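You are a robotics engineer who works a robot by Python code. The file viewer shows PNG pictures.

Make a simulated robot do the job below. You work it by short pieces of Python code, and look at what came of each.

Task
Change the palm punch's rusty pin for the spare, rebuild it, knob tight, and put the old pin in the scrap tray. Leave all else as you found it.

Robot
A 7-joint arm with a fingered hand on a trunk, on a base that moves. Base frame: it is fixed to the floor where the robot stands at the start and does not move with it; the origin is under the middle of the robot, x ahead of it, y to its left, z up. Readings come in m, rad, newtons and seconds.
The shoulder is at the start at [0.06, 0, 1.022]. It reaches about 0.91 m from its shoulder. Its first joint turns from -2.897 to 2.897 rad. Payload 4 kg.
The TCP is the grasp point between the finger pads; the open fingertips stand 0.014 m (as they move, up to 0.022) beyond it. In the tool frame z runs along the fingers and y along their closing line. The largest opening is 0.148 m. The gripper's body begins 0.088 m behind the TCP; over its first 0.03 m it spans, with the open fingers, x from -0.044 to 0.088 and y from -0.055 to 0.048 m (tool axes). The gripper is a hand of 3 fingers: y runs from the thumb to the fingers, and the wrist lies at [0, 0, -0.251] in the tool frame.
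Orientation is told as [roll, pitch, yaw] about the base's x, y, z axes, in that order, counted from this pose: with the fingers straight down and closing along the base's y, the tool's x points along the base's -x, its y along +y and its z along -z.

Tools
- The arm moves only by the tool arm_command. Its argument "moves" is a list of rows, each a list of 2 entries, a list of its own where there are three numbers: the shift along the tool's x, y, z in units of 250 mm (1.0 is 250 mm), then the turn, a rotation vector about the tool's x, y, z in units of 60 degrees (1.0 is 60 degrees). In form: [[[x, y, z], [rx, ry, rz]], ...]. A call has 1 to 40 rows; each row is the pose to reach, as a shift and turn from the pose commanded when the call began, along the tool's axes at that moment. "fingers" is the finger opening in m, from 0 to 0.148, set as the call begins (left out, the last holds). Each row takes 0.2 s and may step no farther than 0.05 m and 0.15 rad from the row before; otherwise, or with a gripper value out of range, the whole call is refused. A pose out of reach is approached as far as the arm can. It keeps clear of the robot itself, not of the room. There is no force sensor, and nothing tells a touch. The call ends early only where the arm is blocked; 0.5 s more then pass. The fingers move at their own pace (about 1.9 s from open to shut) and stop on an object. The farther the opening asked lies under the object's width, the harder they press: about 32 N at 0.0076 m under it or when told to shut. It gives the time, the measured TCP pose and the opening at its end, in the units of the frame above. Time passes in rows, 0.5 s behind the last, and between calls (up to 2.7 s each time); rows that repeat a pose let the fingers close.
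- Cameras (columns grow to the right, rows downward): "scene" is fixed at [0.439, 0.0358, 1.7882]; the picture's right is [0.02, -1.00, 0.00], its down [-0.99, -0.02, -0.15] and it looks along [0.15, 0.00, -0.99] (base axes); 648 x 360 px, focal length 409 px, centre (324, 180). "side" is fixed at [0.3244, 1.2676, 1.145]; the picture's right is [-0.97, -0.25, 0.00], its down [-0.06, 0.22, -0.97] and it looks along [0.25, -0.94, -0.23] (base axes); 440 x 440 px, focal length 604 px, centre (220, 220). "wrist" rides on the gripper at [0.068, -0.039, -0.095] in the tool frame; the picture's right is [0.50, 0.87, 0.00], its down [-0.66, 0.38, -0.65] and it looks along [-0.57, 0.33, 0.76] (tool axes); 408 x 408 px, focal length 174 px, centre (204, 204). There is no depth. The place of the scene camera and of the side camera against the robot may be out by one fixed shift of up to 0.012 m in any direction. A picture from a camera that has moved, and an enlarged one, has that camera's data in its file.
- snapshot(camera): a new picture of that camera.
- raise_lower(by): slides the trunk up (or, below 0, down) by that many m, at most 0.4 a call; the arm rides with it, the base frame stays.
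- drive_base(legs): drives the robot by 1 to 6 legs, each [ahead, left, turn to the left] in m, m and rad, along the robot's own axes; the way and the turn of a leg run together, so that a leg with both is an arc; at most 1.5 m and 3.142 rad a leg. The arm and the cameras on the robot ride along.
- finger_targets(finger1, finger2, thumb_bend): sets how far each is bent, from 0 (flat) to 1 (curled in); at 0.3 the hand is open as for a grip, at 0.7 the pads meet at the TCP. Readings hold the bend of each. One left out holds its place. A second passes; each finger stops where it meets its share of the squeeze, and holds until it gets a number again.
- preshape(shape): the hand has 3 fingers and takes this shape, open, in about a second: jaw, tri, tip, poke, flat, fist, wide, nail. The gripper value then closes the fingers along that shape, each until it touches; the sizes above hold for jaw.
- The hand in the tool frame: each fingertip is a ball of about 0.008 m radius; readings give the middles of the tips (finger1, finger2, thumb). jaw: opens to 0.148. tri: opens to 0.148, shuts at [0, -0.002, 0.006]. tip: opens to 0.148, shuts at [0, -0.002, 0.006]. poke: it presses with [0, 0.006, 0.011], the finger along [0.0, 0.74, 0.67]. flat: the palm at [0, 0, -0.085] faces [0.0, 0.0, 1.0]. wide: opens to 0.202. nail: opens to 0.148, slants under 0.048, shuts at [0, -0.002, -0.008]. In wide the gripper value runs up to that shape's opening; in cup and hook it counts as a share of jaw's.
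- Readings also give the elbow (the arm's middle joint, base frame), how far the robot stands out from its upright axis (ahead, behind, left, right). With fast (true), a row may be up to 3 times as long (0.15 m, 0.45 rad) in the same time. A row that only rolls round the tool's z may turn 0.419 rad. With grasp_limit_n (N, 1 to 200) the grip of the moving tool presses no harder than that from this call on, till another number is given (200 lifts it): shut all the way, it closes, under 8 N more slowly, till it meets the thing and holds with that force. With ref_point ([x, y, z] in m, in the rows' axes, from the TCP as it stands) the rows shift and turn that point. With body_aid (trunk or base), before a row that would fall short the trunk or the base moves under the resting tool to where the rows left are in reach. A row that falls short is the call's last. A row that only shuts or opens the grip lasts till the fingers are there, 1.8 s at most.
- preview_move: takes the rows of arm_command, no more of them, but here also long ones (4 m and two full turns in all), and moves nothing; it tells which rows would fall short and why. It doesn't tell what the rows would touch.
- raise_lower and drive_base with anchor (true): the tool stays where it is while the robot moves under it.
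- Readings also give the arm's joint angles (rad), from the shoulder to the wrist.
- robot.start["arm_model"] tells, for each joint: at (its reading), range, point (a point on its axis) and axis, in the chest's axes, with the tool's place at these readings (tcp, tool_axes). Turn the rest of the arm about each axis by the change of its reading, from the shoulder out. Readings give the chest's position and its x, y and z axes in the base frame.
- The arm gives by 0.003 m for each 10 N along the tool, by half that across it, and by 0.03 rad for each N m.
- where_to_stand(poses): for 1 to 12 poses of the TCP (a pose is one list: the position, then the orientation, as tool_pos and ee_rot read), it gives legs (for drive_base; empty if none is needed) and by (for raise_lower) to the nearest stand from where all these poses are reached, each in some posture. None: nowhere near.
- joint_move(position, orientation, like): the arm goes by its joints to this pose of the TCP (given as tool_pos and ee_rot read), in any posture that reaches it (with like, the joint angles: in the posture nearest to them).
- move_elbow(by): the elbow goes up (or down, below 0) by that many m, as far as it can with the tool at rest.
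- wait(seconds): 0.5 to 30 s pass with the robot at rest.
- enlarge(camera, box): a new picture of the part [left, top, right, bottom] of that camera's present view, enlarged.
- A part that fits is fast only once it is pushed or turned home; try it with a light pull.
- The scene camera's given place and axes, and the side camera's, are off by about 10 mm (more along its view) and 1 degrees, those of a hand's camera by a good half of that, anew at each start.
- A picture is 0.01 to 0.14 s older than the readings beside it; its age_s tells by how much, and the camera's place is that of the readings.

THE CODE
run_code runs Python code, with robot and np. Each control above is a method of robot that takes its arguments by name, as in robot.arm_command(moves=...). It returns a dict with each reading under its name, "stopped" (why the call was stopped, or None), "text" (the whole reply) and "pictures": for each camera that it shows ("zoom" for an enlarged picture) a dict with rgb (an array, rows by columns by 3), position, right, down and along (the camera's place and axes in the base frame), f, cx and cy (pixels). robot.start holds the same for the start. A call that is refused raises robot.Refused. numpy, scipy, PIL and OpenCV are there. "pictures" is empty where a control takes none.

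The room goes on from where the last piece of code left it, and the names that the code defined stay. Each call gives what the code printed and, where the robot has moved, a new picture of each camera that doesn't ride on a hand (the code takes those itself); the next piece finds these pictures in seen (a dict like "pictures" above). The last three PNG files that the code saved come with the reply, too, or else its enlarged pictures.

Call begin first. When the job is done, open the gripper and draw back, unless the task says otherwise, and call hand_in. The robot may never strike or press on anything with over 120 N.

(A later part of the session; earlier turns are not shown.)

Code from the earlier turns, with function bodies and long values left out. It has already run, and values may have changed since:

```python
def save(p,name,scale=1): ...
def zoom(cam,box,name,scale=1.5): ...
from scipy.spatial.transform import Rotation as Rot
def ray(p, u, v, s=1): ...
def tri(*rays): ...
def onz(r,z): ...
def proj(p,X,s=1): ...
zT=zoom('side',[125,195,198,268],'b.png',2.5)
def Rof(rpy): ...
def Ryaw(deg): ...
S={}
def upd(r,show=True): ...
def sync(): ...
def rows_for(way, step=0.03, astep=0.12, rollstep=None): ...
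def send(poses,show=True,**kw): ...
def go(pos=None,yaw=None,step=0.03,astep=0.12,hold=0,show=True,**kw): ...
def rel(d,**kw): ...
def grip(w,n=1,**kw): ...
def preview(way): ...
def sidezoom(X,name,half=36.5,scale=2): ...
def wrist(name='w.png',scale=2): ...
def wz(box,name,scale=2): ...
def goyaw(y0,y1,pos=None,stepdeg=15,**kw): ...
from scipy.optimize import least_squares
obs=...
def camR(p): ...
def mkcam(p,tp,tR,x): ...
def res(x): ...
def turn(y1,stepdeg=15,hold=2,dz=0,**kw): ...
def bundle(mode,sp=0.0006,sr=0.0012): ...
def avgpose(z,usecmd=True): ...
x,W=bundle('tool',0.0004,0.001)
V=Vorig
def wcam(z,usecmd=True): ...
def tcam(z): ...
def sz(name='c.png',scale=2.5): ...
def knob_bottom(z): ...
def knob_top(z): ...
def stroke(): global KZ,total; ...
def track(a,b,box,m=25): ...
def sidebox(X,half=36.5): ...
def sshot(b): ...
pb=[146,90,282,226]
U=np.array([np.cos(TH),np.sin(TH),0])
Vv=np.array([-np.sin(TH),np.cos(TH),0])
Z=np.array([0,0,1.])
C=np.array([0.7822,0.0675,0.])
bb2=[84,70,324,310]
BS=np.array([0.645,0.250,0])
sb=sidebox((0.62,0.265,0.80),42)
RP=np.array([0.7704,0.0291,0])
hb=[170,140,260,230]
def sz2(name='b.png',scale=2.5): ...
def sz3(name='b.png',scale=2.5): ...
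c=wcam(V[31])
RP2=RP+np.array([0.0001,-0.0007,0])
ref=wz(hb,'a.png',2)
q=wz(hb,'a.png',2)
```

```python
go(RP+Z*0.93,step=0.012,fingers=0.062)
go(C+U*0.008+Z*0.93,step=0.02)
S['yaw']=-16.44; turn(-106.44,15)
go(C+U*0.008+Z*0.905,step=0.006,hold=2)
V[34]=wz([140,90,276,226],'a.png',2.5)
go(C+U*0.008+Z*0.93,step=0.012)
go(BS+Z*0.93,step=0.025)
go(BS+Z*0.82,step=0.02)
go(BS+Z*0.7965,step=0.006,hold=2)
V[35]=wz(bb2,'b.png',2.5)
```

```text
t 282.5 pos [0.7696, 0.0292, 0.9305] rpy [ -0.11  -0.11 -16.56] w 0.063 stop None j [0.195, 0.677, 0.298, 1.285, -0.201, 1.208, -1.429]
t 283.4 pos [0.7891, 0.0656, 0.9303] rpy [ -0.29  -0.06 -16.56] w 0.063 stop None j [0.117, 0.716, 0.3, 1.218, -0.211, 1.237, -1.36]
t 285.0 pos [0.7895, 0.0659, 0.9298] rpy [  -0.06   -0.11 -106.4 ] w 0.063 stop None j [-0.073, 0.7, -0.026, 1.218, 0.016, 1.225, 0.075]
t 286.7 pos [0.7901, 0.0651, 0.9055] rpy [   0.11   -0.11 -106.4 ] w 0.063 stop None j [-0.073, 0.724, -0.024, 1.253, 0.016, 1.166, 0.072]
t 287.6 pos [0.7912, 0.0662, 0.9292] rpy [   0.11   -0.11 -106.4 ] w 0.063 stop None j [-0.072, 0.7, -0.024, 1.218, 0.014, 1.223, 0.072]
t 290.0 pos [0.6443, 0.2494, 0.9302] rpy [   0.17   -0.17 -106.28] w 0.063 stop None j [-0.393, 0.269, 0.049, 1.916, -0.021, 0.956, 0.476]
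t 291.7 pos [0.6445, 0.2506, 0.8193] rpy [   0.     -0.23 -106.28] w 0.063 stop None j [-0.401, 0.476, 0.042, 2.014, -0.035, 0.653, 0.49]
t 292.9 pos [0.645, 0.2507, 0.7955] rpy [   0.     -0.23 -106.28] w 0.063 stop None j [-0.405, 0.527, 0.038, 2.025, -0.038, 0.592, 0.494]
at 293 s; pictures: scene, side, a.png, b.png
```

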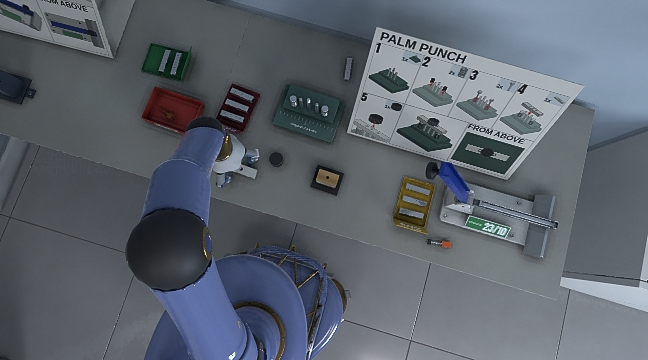

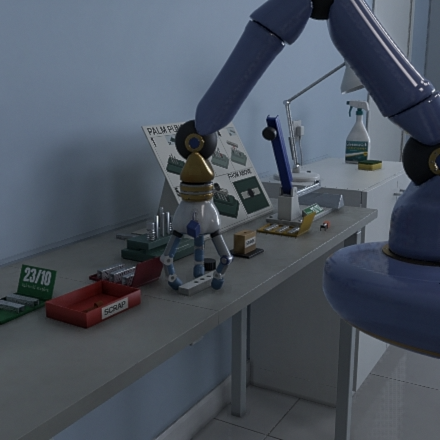

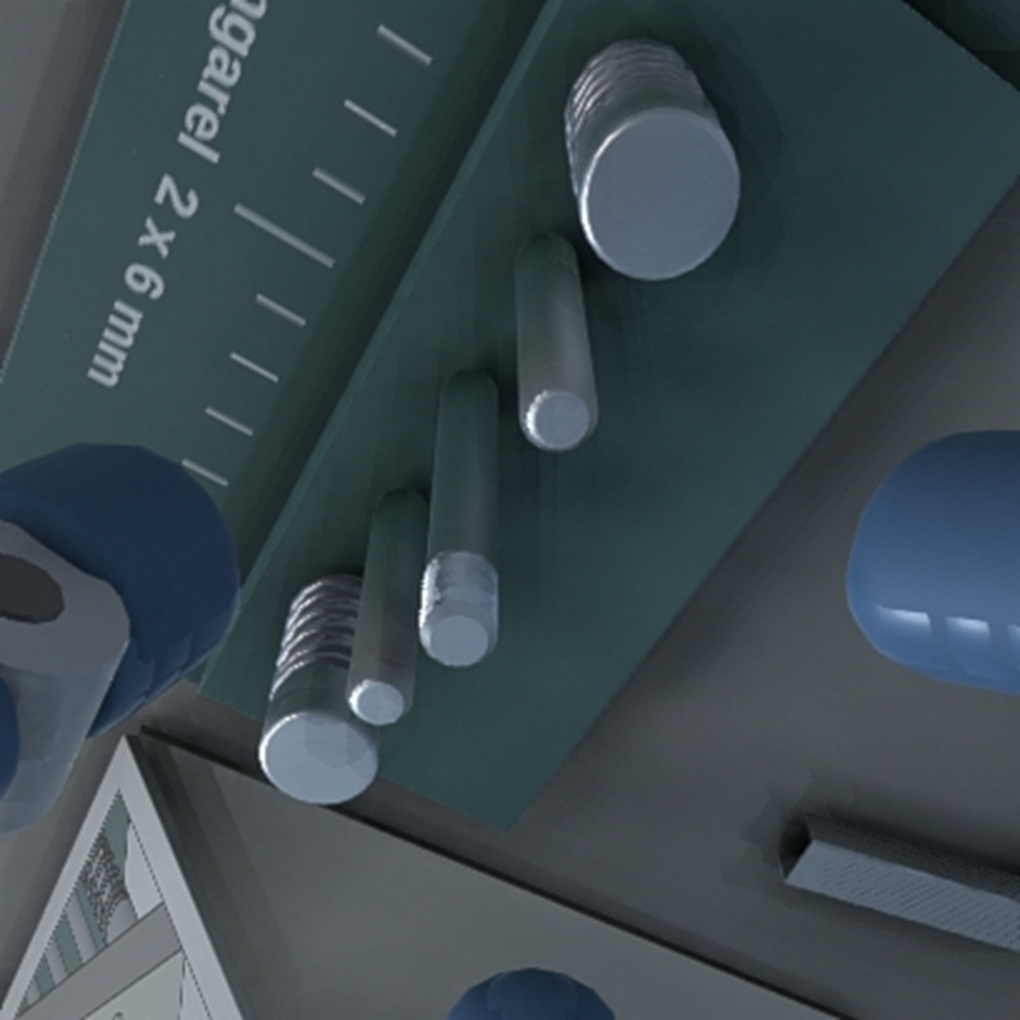

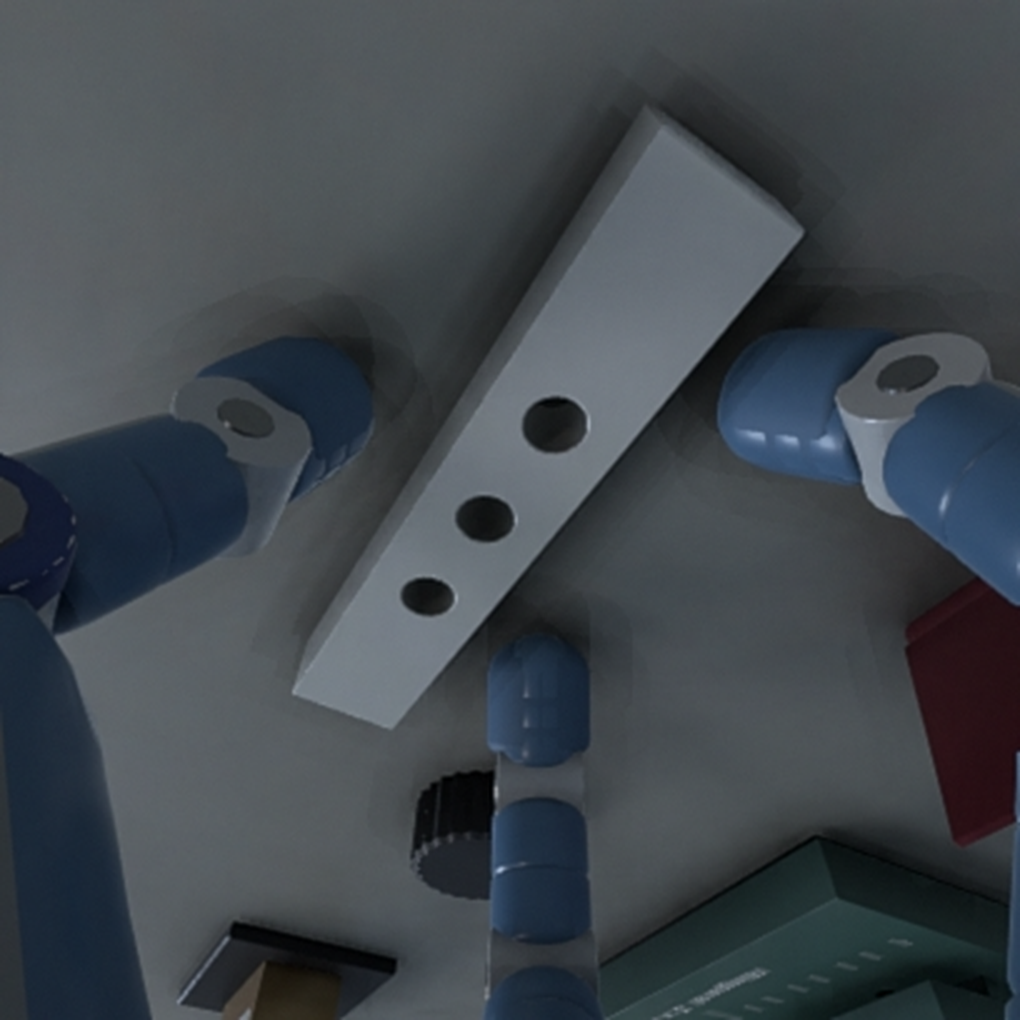

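```python
c=wcam(V[34])
PL=onz(ray(c,558,419,2.5),0.8707); PR=onz(ray(c,378,703,2.5),0.8707); ST=onz(ray(c,458,641,2.5),0.8842)
print(PL,PR,ST,(PL+PR)/2,np.degrees(np.arctan2(*(PL-PR)[1::-1])),np.linalg.norm(PL-PR))
go(BS+Z*0.7952,hold=1)
r=grip(0.0,6,grasp_limit_n=10); print(r['fingertips'])
for i in range(3):
    r=upd(robot.wait(seconds=2),False); print(r['fingertips'])
go(BS+Z*0.7942,hold=3); print(S['r']['fingertips'])
V[36]=wz(bb2,'a.png',2.5)
r=go(BS+Z*0.805,step=0.003,hold=3); print(r['fingertips'])
V[37]=wz(bb2,'b.png',2.5); q=sshot(sb); save(q,'c.png',2.5)
```

```text
[0.7873 0.0869 0.8707] [0.7759 0.0482 0.8707] [0.7817 0.0671 0.8842] [0.7816 0.0675 0.8707] 73.52527388776377 0.04034569620220746
t 293.4 pos [0.6452, 0.2497, 0.7947] rpy [   0.     -0.17 -106.28] w 0.0632 stop None j [-0.401, 0.527, 0.038, 2.025, -0.038, 0.59, 0.492]
t 296.3 pos [0.6451, 0.2497, 0.7943] rpy [   0.     -0.23 -106.28] w 0.0277 stop None j [-0.401, 0.529, 0.038, 2.025, -0.038, 0.592, 0.492]
[[0.0068, 0.0079, 0.0034], [-0.01, 0.0083, 0.0015], [0.0, -0.0244, 0.0053]]
[[0.0058, 0.0079, 0.003], [-0.0092, 0.0088, 0.003], [0.0002, -0.0257, 0.0055]]
[[0.0058, 0.0079, 0.003], [-0.0092, 0.0088, 0.003], [0.0002, -0.0257, 0.0055]]
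[[0.0067, 0.0067, 0.0025], [-0.0087, 0.007, 0.003], [0.0002, -0.0257, 0.0055]]
t 303.2 pos [0.6453, 0.2497, 0.7944] rpy [  -0.06   -0.17 -106.28] w 0.0258 stop None j [-0.401, 0.531, 0.04, 2.021, -0.038, 0.593, 0.49]
[[0.0067, 0.0067, 0.0025], [-0.0087, 0.007, 0.003], [0.0002, -0.0257, 0.0055]]
t 304.7 pos [0.6454, 0.2502, 0.8043] rpy [   0.     -0.17 -106.28] w 0.0265 stop None j [-0.401, 0.508, 0.04, 2.023, -0.037, 0.613, 0.492]
[[0.0067, 0.0067, 0.0025], [-0.0092, 0.0077, 0.0019], [0.0002, -0.0257, 0.0055]]
at 305 s; pictures: scene, side, a.png, b.png, c.png
```

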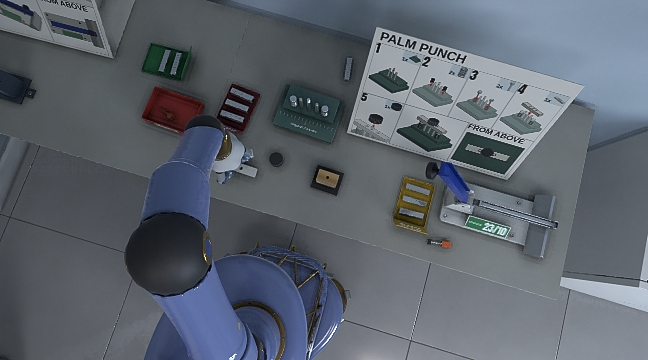

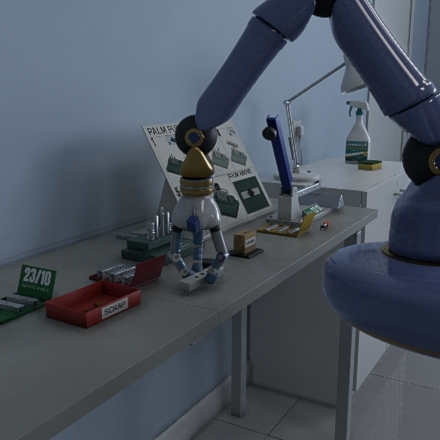

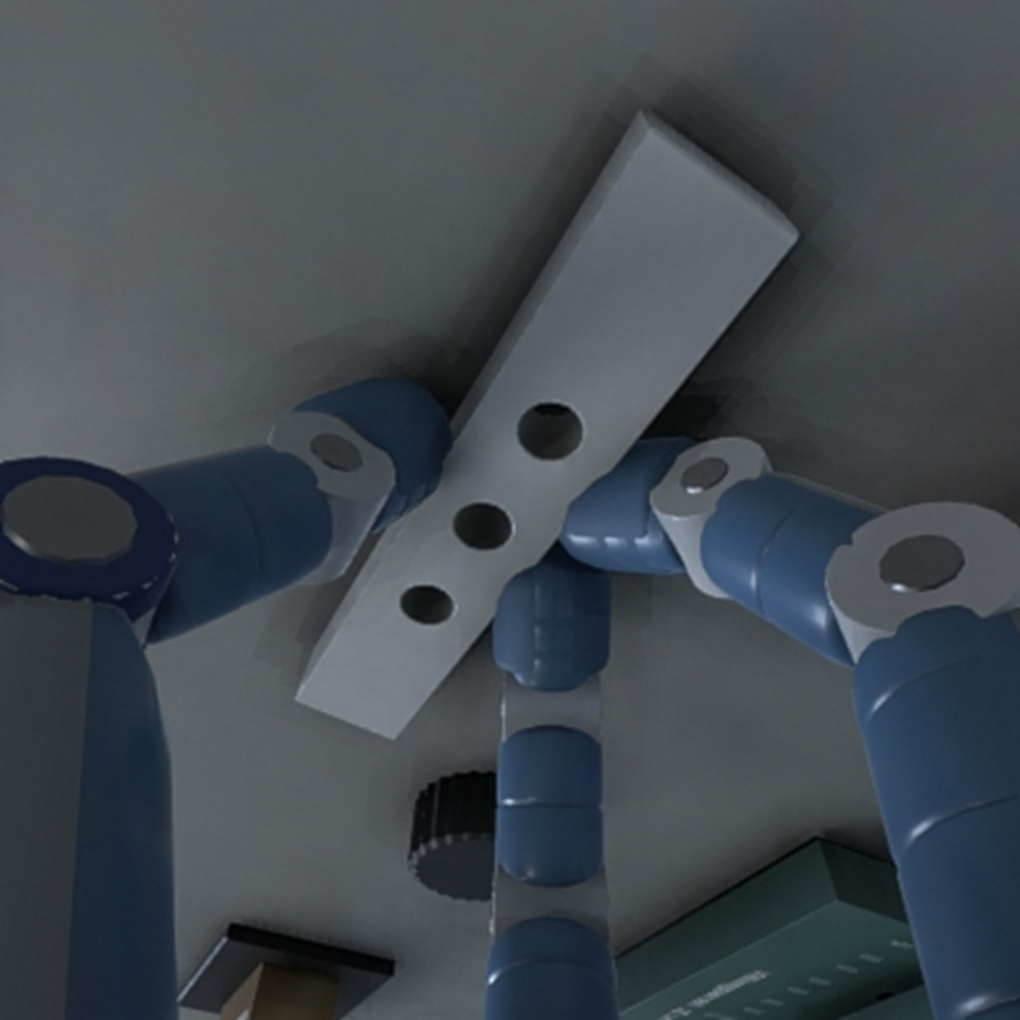

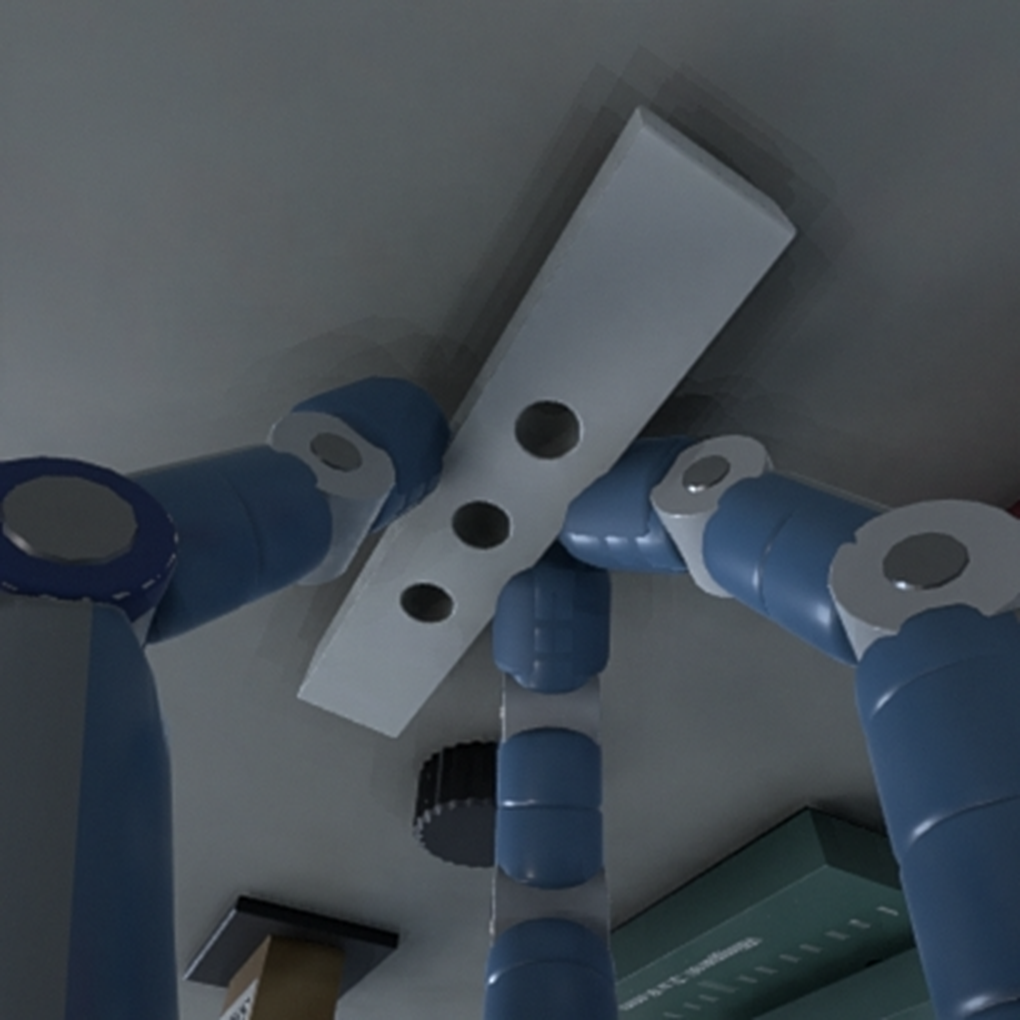

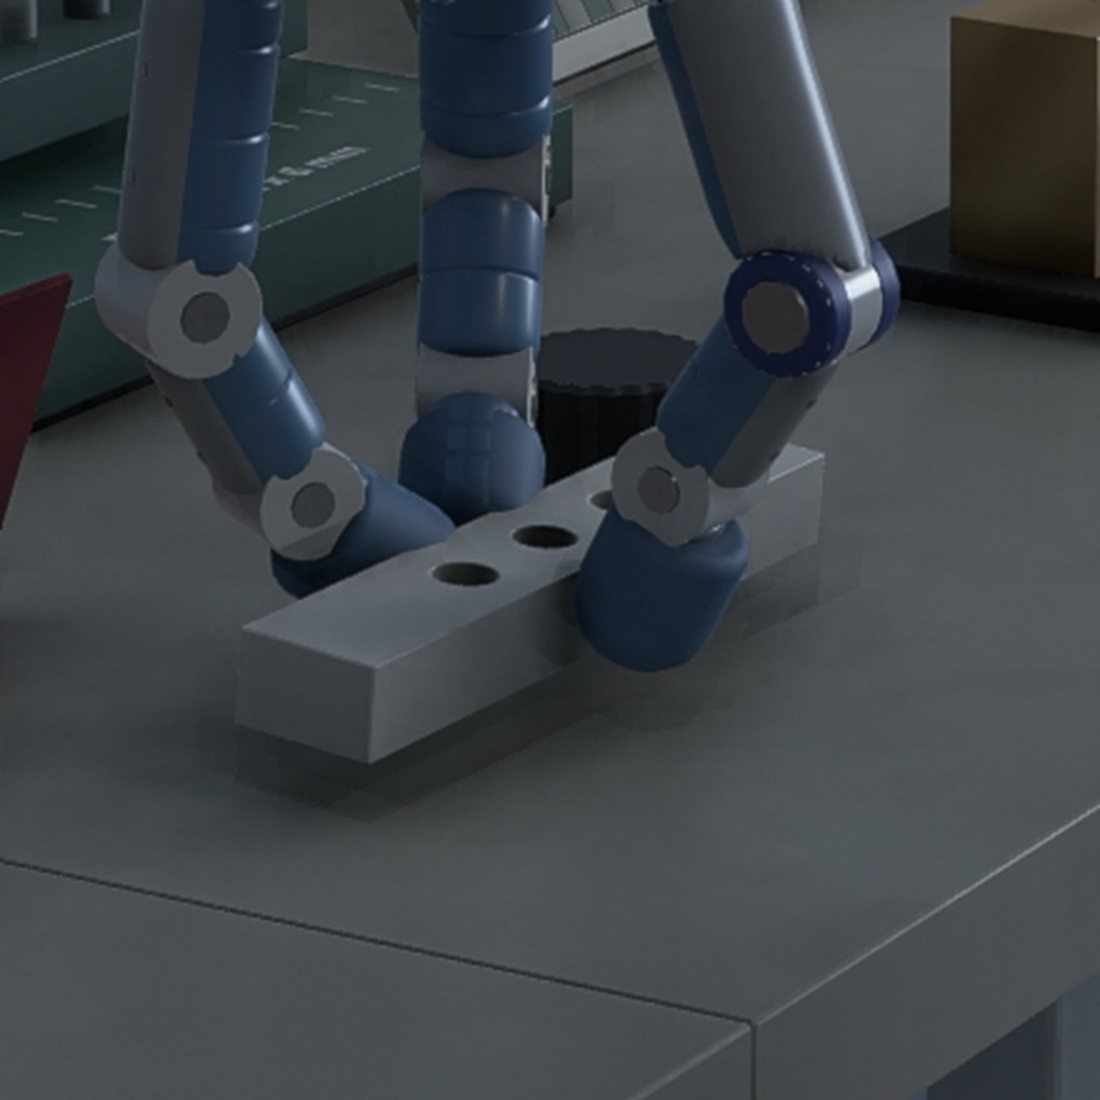

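```python
go(BS+Z*0.93,step=0.012)
C=np.array([0.7818,0.0674,0])
go(C+U*0.009+Z*0.93,step=0.015)
r=go(C+U*0.009+Z*0.908,step=0.005,hold=3); print(r['fingertips'])
V[38]=wz(bb2,'a.png',2.5)
def sz4(name='b.png',scale=2.5): return zoom('side',[125,172,198,245],name,scale)
ZB=sz4()
```

```text
t 307.4 pos [0.6444, 0.2494, 0.9294] rpy [   0.     -0.17 -106.28] w 0.0275 stop None j [-0.391, 0.271, 0.051, 1.913, -0.019, 0.958, 0.475]
t 311.0 pos [0.7908, 0.066, 0.9292] rpy [  -0.06   -0.17 -106.28] w 0.027 stop None j [-0.072, 0.7, -0.023, 1.216, 0.014, 1.227, 0.073]
t 312.7 pos [0.7915, 0.0663, 0.9077] rpy [   0.     -0.17 -106.28] w 0.027 stop None j [-0.07, 0.723, -0.023, 1.248, 0.014, 1.173, 0.072]
[[0.0066, 0.0067, 0.004], [-0.0092, 0.0071, 0.003], [0.0, -0.0262, 0.0053]]
at 313 s; pictures: scene, side, a.png, b.png
```

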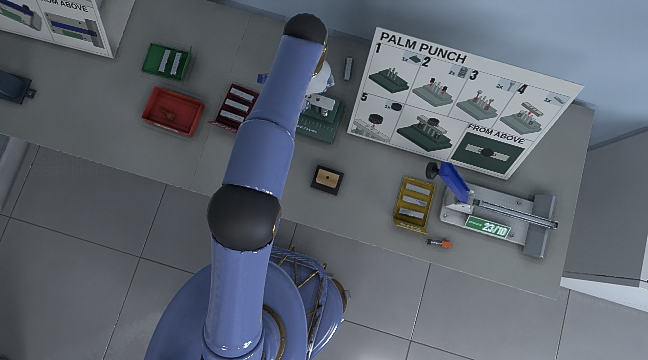

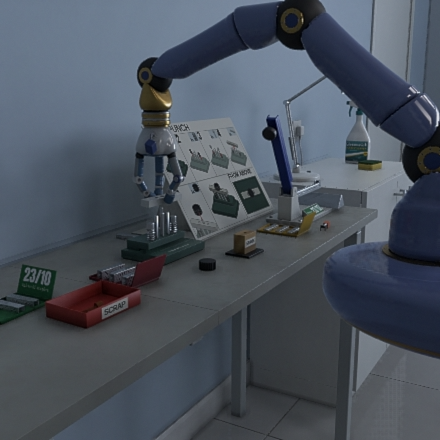

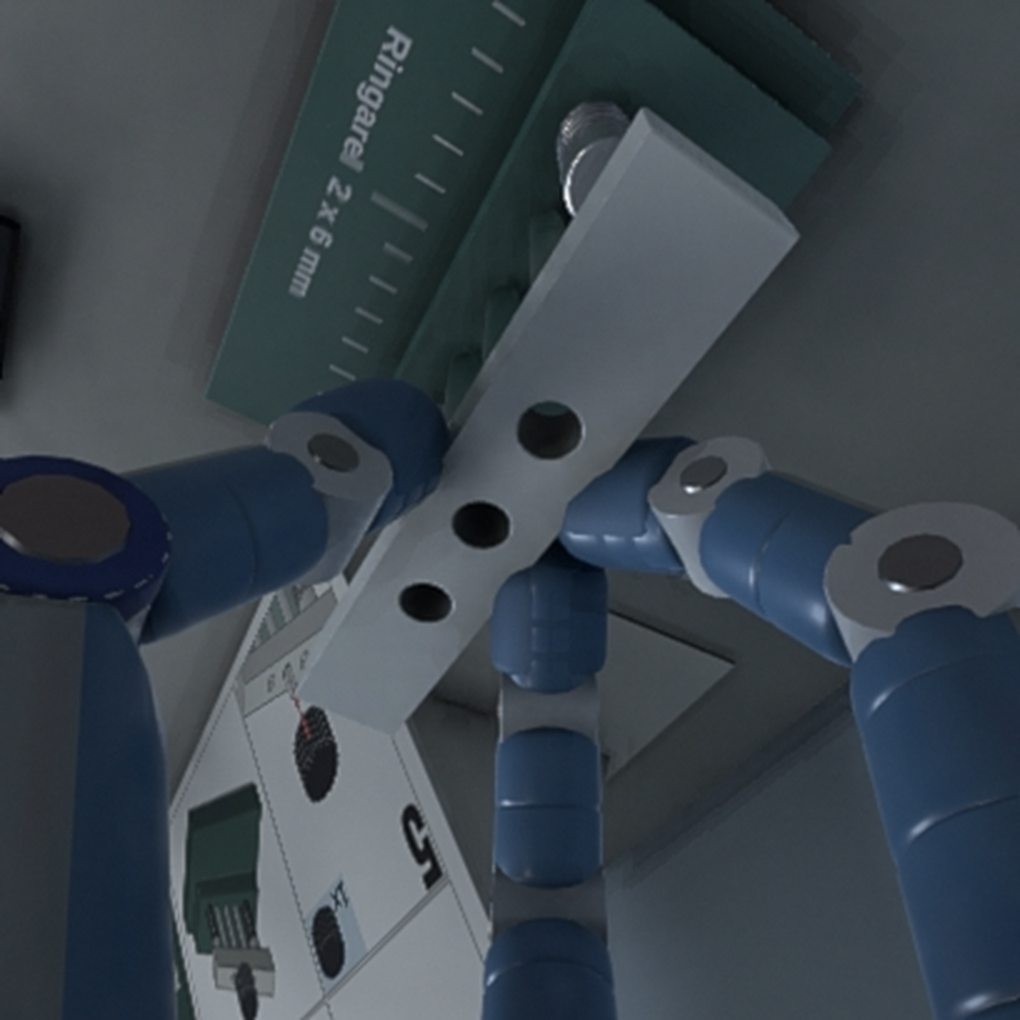

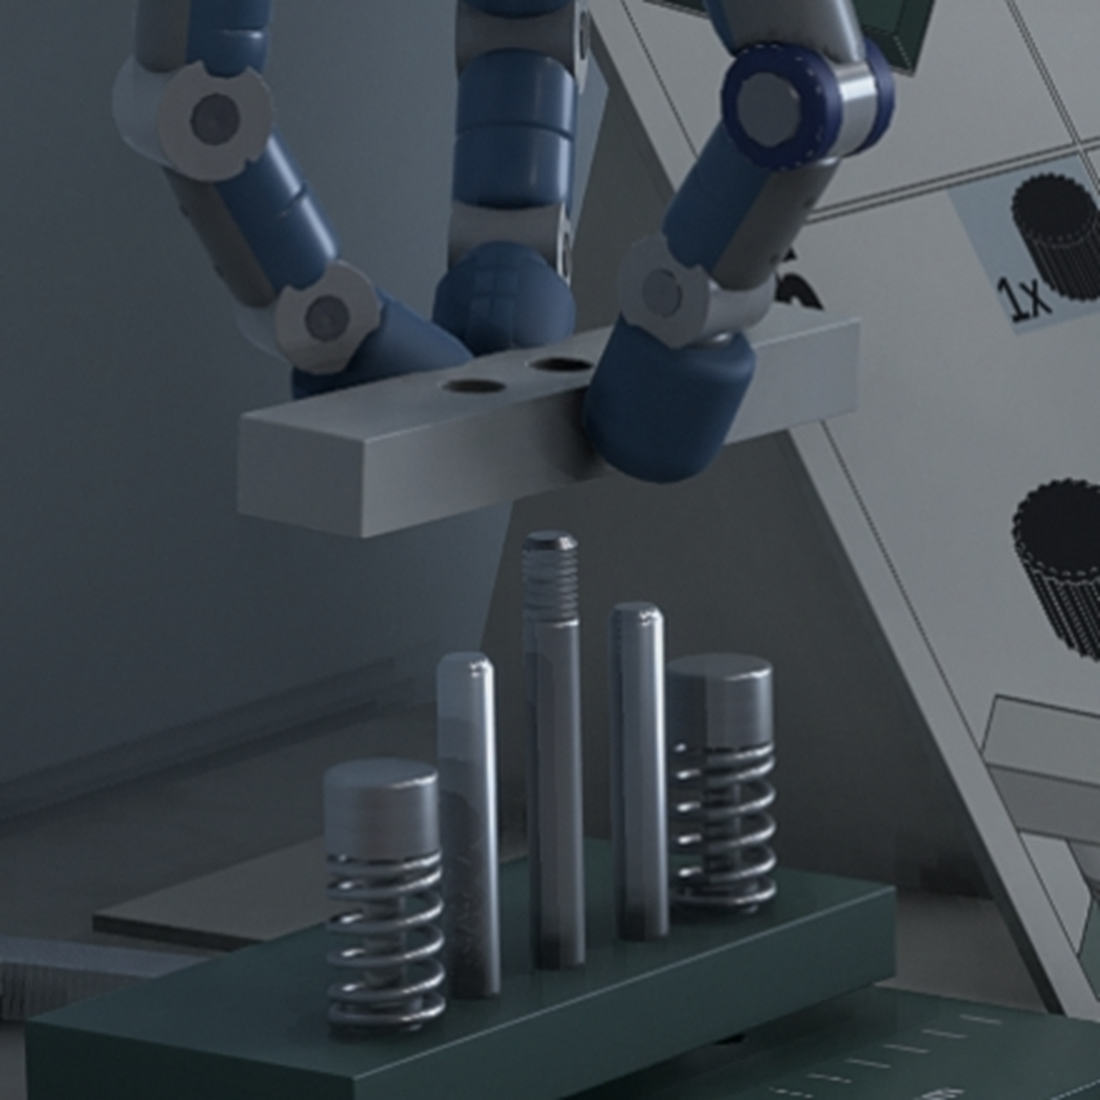

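```python
def scam(z,x):
    q=dict(z); Rc=Rot.from_rotvec(x[3:]).as_matrix()@camR(z); q['position']=np.array(z['position'])+x[:3]; q['right'],q['down'],q['along']=Rc.T; return q
so=[(zT,W[k],uv) for k,uv in {'barFL':(360,361),'barBL':(237,342),'barFR':(849,214),'barBR':(730,198),'barFLb':(360,458),'barFRb':(849,305),'deckFL':(354,730),'deckFR':(896,541),'deckBL':(27,675)}.items()]
so+=[(ZB,ST,(550,536)),(ZB,PL,(465,657)),(ZB,PR,(636,606))]*2
f=lambda x: np.concatenate([x[:3]/0.02,x[3:]/0.02]+[(proj(scam(z,x),X,2.5)-uv)/1.5 for z,X,uv in so])
s=least_squares(f,np.zeros(6),x_scale=0.001,loss='soft_l1'); SC=s.x; print(SC); print(np.round(s.fun[6:].reshape(-1,2)*1.5,1).T)
BLn,BW,BH=0.1165/2,0.0220/2,0.0136
BM={'FL':(-BW,BLn,0),'BL':(BW,BLn,0),'FR':(-BW,-BLn,0),'BR':(BW,-BLn,0),'FLb':(-BW,BLn,-BH),'BLb':(BW,BLn,-BH),'FRb':(-BW,-BLn,-BH),'hL':(0,0.0202,0),'hM':(0,0,0),'hR':(0,-0.0202,0)}
RP_=np.array([U,Vv,Z]).T
def barfit(wv,wobs,sv,sobs,x0=None):
    cw=wcam(wv); cs=scam(sv,SC) if sv else None
    def pt(x,k): return C+RP_@(x[:3]+Rot.from_rotvec(x[3:]).as_matrix()@np.array(BM[k]))
    def f(x): return np.concatenate([(proj(cw,pt(x,k),2.5)-uv) for k,uv in wobs.items()]+[(proj(cs,pt(x,k),2.5)-uv) for k,uv in sobs.items()])
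    s=least_squares(f,np.array([0,0,wv['cp'][2]-0.001,0,0,0]),x_scale=0.001,loss='soft_l1')
    print('bar top centre (u,v,z) mm',np.round(s.x[:3]*1000,2),'rot about u,v,z deg',np.round(np.degrees(s.x[3:]),2),'res',np.round(s.fun,1)); return s.x
wo={'FL':(650,124),'BL':(800,237),'FR':(296,696),'BR':(390,735),'FLb':(641,108),'hL':(550,430),'hM':(482,525),'hR':(426,602)}
sob={'FL':(364,441),'BL':(242,415),'FLb':(361,537),'BLb':(238,512),'FR':(860,318),'FRb':(858,409),'hL':(474,386)}
xb=barfit(V[38],wo,ZB,sob); barfit(V[38],wo,None,{})
barfit(V[12],{'FL':(673,115),'BL':(822,222),'FR':(324,695),'BR':(421,732),'FLb':(661,99),'hL':(577,423),'hR':(454,599)},None,{})
```

```text
[-0.0219  0.0115  0.     -0.0072 -0.0069  0.0204]
[[-3.5 -3.  -3.8  0.2 -2.2 -0.8  0.8 -4.2  3.6  0.8  1.5  1.   0.8  1.5
   1. ]
 [ 3.2  1.3  8.   7.9 -0.3 -2.4  6.2  7.7  0.  -0.6 -5.1 -3.4 -0.6 -5.1
  -3.4]]
bar top centre (u,v,z) mm [ -1.07  -1.79 908.88] rot about u,v,z deg [ 0.32 -3.02 -0.69] res [-0.8  0.8 -1.6 -1.4 -5.5  1.4 -0.1  1.8 -1.  -3.1 -2.5  1.1 -2.7  0.7
 -2.6  1.4 -4.8 -0.4 -4.7  2.  -3.2 -1.  -1.7 -0.3 -0.5  2.4 -1.   0.5
 -3.8  2. ]
bar top centre (u,v,z) mm [ -0.59  -1.88 908.21] rot about u,v,z deg [ 0.34 -3.83 -0.56] res [ 0.2  2.1 -1.1 -0.8 -1.7 -0.6  2.8  0.7  1.2 -1.  -0.4  0.5 -0.1 -0.3
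  0.2  0.2]
bar top centre (u,v,z) mm [ -0.25  -0.01 871.58] rot about u,v,z deg [ 0.03 -3.33  0.92] res [ 0.1  1.9  0.2 -0.7 -0.3  0.1  0.6  0.5  0.4 -0.2 -1.6  0.   0.  -0.9]
at 313 s; pictures: none, as the robot has not moved
```

```python
mp={'barFL':'FL','barBL':'BL','barFR':'FR','barBR':'BR','barFLb':'FLb','barFRb':'FRb','holeL':'hL','holeR':'hR'}
seat={i:{mp[k]:uv for k,uv in obs[i].items() if k in mp} for i in obs}
seat[11]={'FL':(679,92),'BL':(824,203),'FR':(318,727),'BR':(418,767),'hL':(583,416),'hR':(455,611),'FLb':(666,81)}
seat[12]={'FL':(673,115),'BL':(822,222),'FR':(324,695),'BR':(421,732),'FLb':(661,99),'hL':(577,423),'hR':(454,599)}
sside={'FL':(360,361),'BL':(237,342),'FR':(849,214),'BR':(730,198),'FLb':(360,458),'FRb':(849,305),'BLb':(238,437)}
def model(d):
    L,Wd,H,hs=d
    return {'FL':(-Wd,L,0),'BL':(Wd,L,0),'FR':(-Wd,-L,0),'BR':(Wd,-L,0),'FLb':(-Wd,L,-H),'BLb':(Wd,L,-H),'FRb':(-Wd,-L,-H),'hL':(0,hs,0),'hM':(0,0,0),'hR':(0,-hs,0)}
def f(x):
    M=model(x[:4]); Rb=Rot.from_rotvec([0,0,x[7]]).as_matrix(); pt=lambda k: C+RP_@(x[4:7]+Rb@np.array(M[k]))
    out=[x[8:11]/0.02,x[11:14]/0.02]; D=x[14:].reshape(-1,3)
    out+=[(proj(scam(zT,x[8:14]),pt(k),2.5)-uv) for k,uv in sside.items()]
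    for j,i in enumerate(seat):
        q=wcam(V[i]); q['position']=q['position']+D[j]; out.append(D[j]/0.0004)
        out+=[(proj(q,pt(k),2.5)-uv) for k,uv in seat[i].items()]
    return np.concatenate(out)
s=least_squares(f,np.r_[BLn,BW,BH,0.0202,0,0,0.8705,0,SC,np.zeros(3*len(seat))],x_scale=0.001,loss='soft_l1')
print(s.x[:7]*1000,np.degrees(s.x[7]),s.x[8:14]); print(np.round(s.fun[6:20],1)); print(np.round(s.fun[-34:],1))
BM=model(s.x[:4]); SC=s.x[8:14].copy()
for X,uv in [(ST,(550,536)),(PL,(465,657)),(PR,(636,606))]: print(proj(scam(ZB,SC),X,2.5)-uv)
xb=barfit(V[38],wo,ZB,sob); barfit(V[38],wo,None,{}); barfit(V[12],seat[12],None,{}); barfit(V[12],seat[12],zT,sside)
```

```text
[ 58.1997  10.8975  13.6924  20.372    0.2537  -0.0209 870.6526] 0.16842041511411396 [-0.0051  0.0001  0.0104 -0.0016  0.0086  0.0145]
[-0.4  0.3 -0.9 -0.4 -0.3  0.9 -0.  -0.3  1.4 -0.3  0.3 -0.3  0.2  0.2]
[-0.1 -0.8 -1.1  2.4  7.3  1.   0.7 -6.  -2.4 -3.  -3.3 -0.5 -1.  -2.1
 -0.   0.5  0.2  1.3 -0.3 -1.5  6.6  6.2  0.2  1.5 -3.8 -0.2 -3.1 -4.
  1.  -0.1  0.  -1.  -2.  -1.9]
[ 4.0375 -5.5174]
[ 3.2887 -8.7405]
[ 3.218 -7.896]
bar top centre (u,v,z) mm [ -0.55  -1.91 908.19] rot about u,v,z deg [ 0.35 -3.14 -0.45] res [ 0.   3.5 -2.8 -1.4 -0.7  0.3  3.1  0.1 -0.1 -0.7  0.1 -0.3 -0.  -0.1
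  0.1  1.  -0.2 -0.2 -1.4 -0.3 -0.1  0.7  0.1 -1.2  2.   0.5  0.1 -0.2
 -1.2  0.4]
bar top centre (u,v,z) mm [ -0.64  -1.83 908.38] rot about u,v,z deg [ 0.54 -3.96 -0.47] res [ 0.2  2.8 -1.7 -0.9 -0.8 -0.7  2.7  0.3  1.6 -0.8 -0.  -0.1 -0.3  0.
 -0.2  1. ]
bar top centre (u,v,z) mm [ -0.34   0.05 871.84] rot about u,v,z deg [ 0.25 -3.34  1.  ] res [ 0.3  2.5 -0.1 -0.8  0.2  0.1  0.3  0.2  0.7 -0.3 -1.3 -0.4 -0.6  0.1]
bar top centre (u,v,z) mm [  0.07  -0.03 870.74] rot about u,v,z deg [-0.05 -0.26  0.39] res [ 6.5  5.9  0.1  0.2 -0.6 -1.3 -0.2 -5.   1.4  0.1  1.5 -2.2  0.5 -3.1
  2.3  0.7  1.3 -0.6 -0.3  0.2 -0.4 -1.5  3.7  0.  -0.  -1.   2.1 -0. ]
at 313 s; pictures: none, as the robot has not moved
```

```python
def barcorrect(xb,target,yawt=0.1):
    pb_=C+RP_@xb[:3]; Rb=RP_@Rot.from_rotvec(xb[3:]).as_matrix(); Rt=RP_@Rot.from_rotvec([0,0,np.radians(yawt)]).as_matrix()
    dR=Rt@Rb.T; pt=C+RP_@np.array(target)
    return pt+dR@(S['Pc']-pb_), dR@S['Rc']
p1,R1=barcorrect(xb,(0.00035,0,0.9015)); print(p1)
send(rows_for([(p1+Z*0.006,R1),(p1,R1),(p1,R1),(p1,R1)],0.002,0.015))
V[39]=wz(bb2,'a.png',2.5); ZB2=sz4()
M_=lambda k: C+RP_@(np.array([0.00035,0,0.9015])+np.array(BM[k]))
print({k:np.round(proj(wcam(V[39]),M_(k),2.5)) for k in wo}); print({k:np.round(proj(scam(ZB2,SC),M_(k),2.5)) for k in sob})
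```

```text
[0.7918 0.0665 0.9008]
t 314.6 pos [0.7906, 0.0658, 0.9003] rpy [  -3.15   -0.69 -105.88] w 0.027 stop None j [-0.073, 0.775, -0.023, 1.175, 0.009, 1.248, 0.073]
{'FL': array([664., 128.]), 'BL': array([811., 236.]), 'FR': array([304., 696.]), 'BR': array([402., 735.]), 'FLb': array([654., 108.]), 'hL': array([561., 430.]), 'hM': array([492., 525.]), 'hR': array([436., 603.])}
{'FL': array([354., 489.]), 'BL': array([230., 471.]), 'FLb': array([356., 586.]), 'BLb': array([232., 567.]), 'FR': array([848., 358.]), 'FRb': array([848., 448.]), 'hL': array([461., 435.])}
at 315 s; pictures: scene, side, a.png, b.png
```

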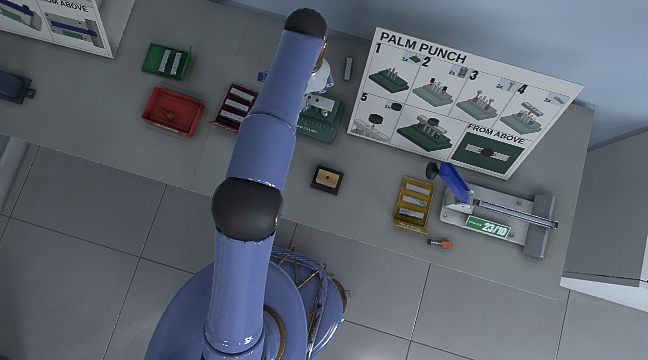

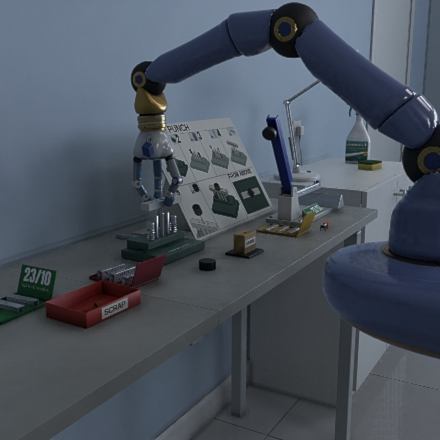

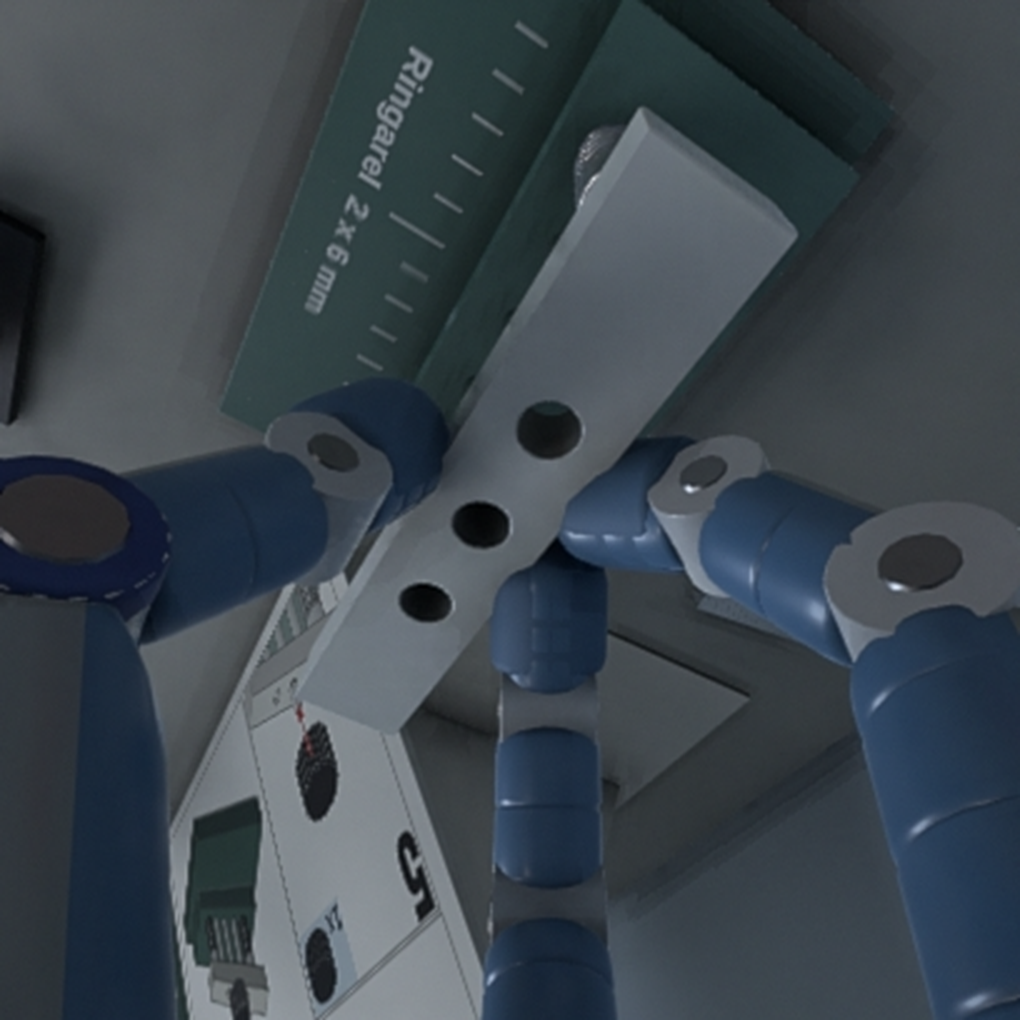

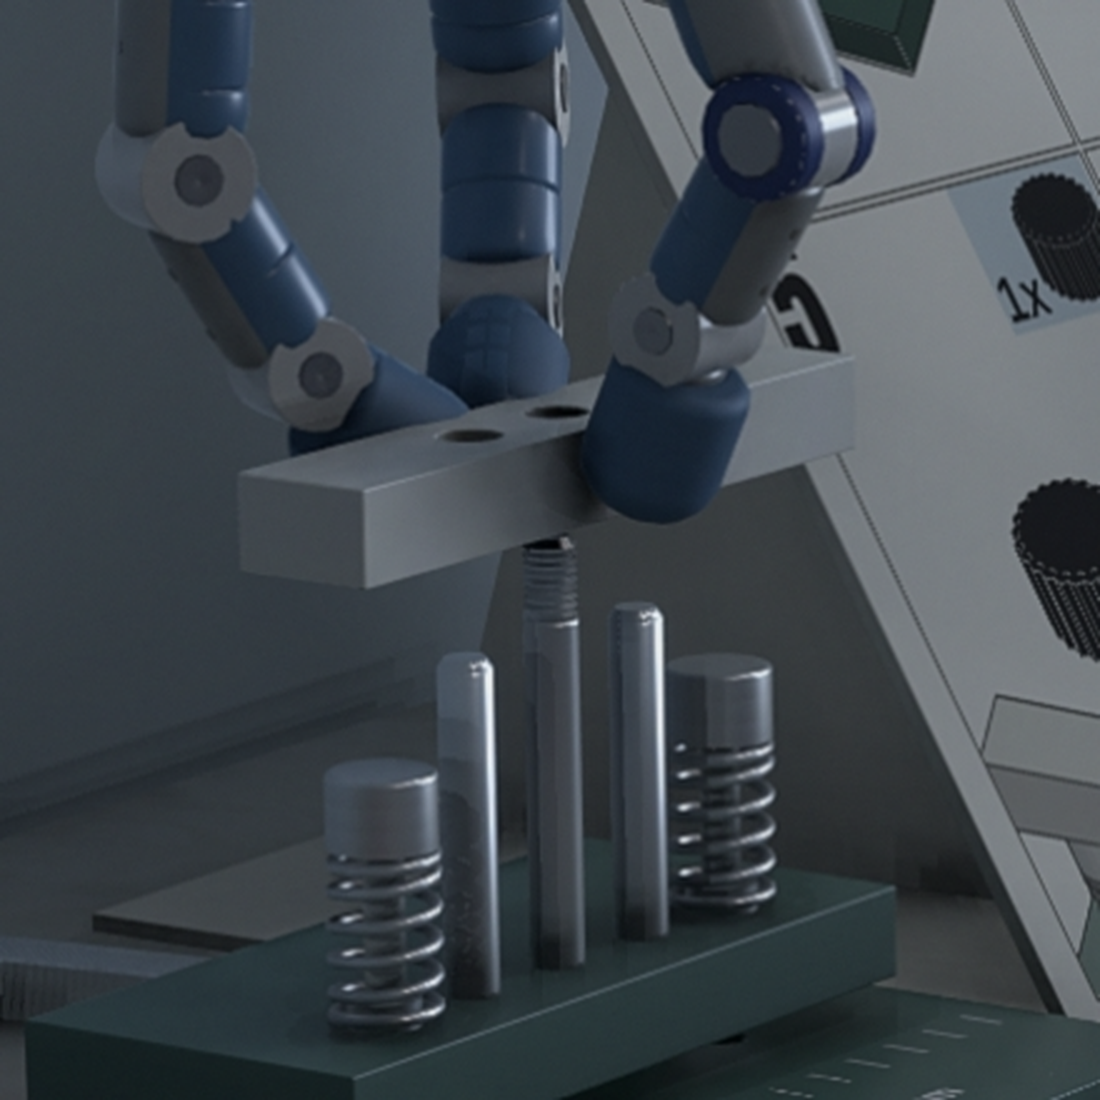

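```python
wo={'FL':(650,124),'BL':(799,235),'FR':(296,695),'BR':(391,735),'FLb':(641,108),'hL':(550,430),'hM':(482,525),'hR':(427,602)}
sob={'FL':(364,490),'BL':(240,474),'FLb':(365,588),'BLb':(242,570),'FR':(854,357),'FRb':(854,446),'hL':(469,436)}
xb=barfit(V[39],wo,ZB2,sob)
# check the wrist pose against fixed punch features
for i,d in ((39,{'baseFR':(220,410),'deckBL':(857,175),'tickM':(417,231)}),(38,{'baseFR':(206,398),'deckBL':(829,145),'tickM':(399,210)}),(12,{'deckBL':(901,203),'tickM':(391,270)}),(34,{'tickM':(284,236)})):
    print(i,{k:np.round((RP_.T@(onz(ray(wcam(V[i]),*uv,2.5),W[k][2])-W[k]))[:2]*1000,2) for k,uv in d.items()})
```

```text
bar top centre (u,v,z) mm [ -0.98  -0.61 901.53] rot about u,v,z deg [-0.25 -0.19 -0.01] res [ 1.3  2.3 -0.5 -0.5  0.5  1.1  3.3  0.1  1.3 -1.3  1.4 -1.   1.3 -0.7
  0.4  0.6  0.2  1.   0.2 -1.5  1.   0.3  0.3 -1.   3.5 -0.8  4.   0.9
  2.1  0.1]
39 {'baseFR': array([-0.86,  0.36]), 'deckBL': array([-1.07,  0.04]), 'tickM': array([-0.76,  0.11])}
38 {'baseFR': array([-0.16,  0.51]), 'deckBL': array([-0.72,  0.53]), 'tickM': array([-0.47,  0.75])}
12 {'deckBL': array([-0.15, -0.52]), 'tickM': array([-0.35, -0.74])}
34 {'tickM': array([-0.41, -0.44])}
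at 315 s; pictures: none, as the robot has not moved
```

```python
rel(U*0.0008+Vv*0.001,hold=2)
ref=wz(bb2,'a.png',2.5); z=sz4('c.png')
BP=S['Pc'].copy(); print(BP)
def barslip(q): return np.r_[track(ref,q,(245,40,325,110),8)[:2],track(ref,q,(150,225,195,260),8)[:2]]
for dzz in (0.003,0.005,0.007,0.010):
    go(BP-Z*dzz,step=0.001,hold=1,show=False); q=wz(bb2,'a.png',2.5); t=barslip(q); print(dzz,S['p'],t)
    if np.abs(t).max()>2.5: break
z=sz4('b.png')
```

```text
t 315.4 pos [0.7921, 0.0684, 0.9006] rpy [  -3.15   -0.69 -105.88] w 0.027 stop None j [-0.075, 0.78, -0.023, 1.166, 0.009, 1.25, 0.075]
[0.7929 0.0673 0.9008]
0.003 [0.7921 0.0675 0.8989] [-0.0279  0.0582 -0.0123  0.0092]
0.005 [0.7922 0.0687 0.8954] [-0.0402  0.0833 -0.0106  0.0052]
0.007 [0.7931 0.0684 0.8938] [-0.053   0.1084 -0.0134  0.008 ]
0.01 [0.7925 0.0673 0.8906] [-0.4644 -0.2129 -0.0993  0.0165]
at 319 s; pictures: scene, side, c.png, a.png, b.png
```

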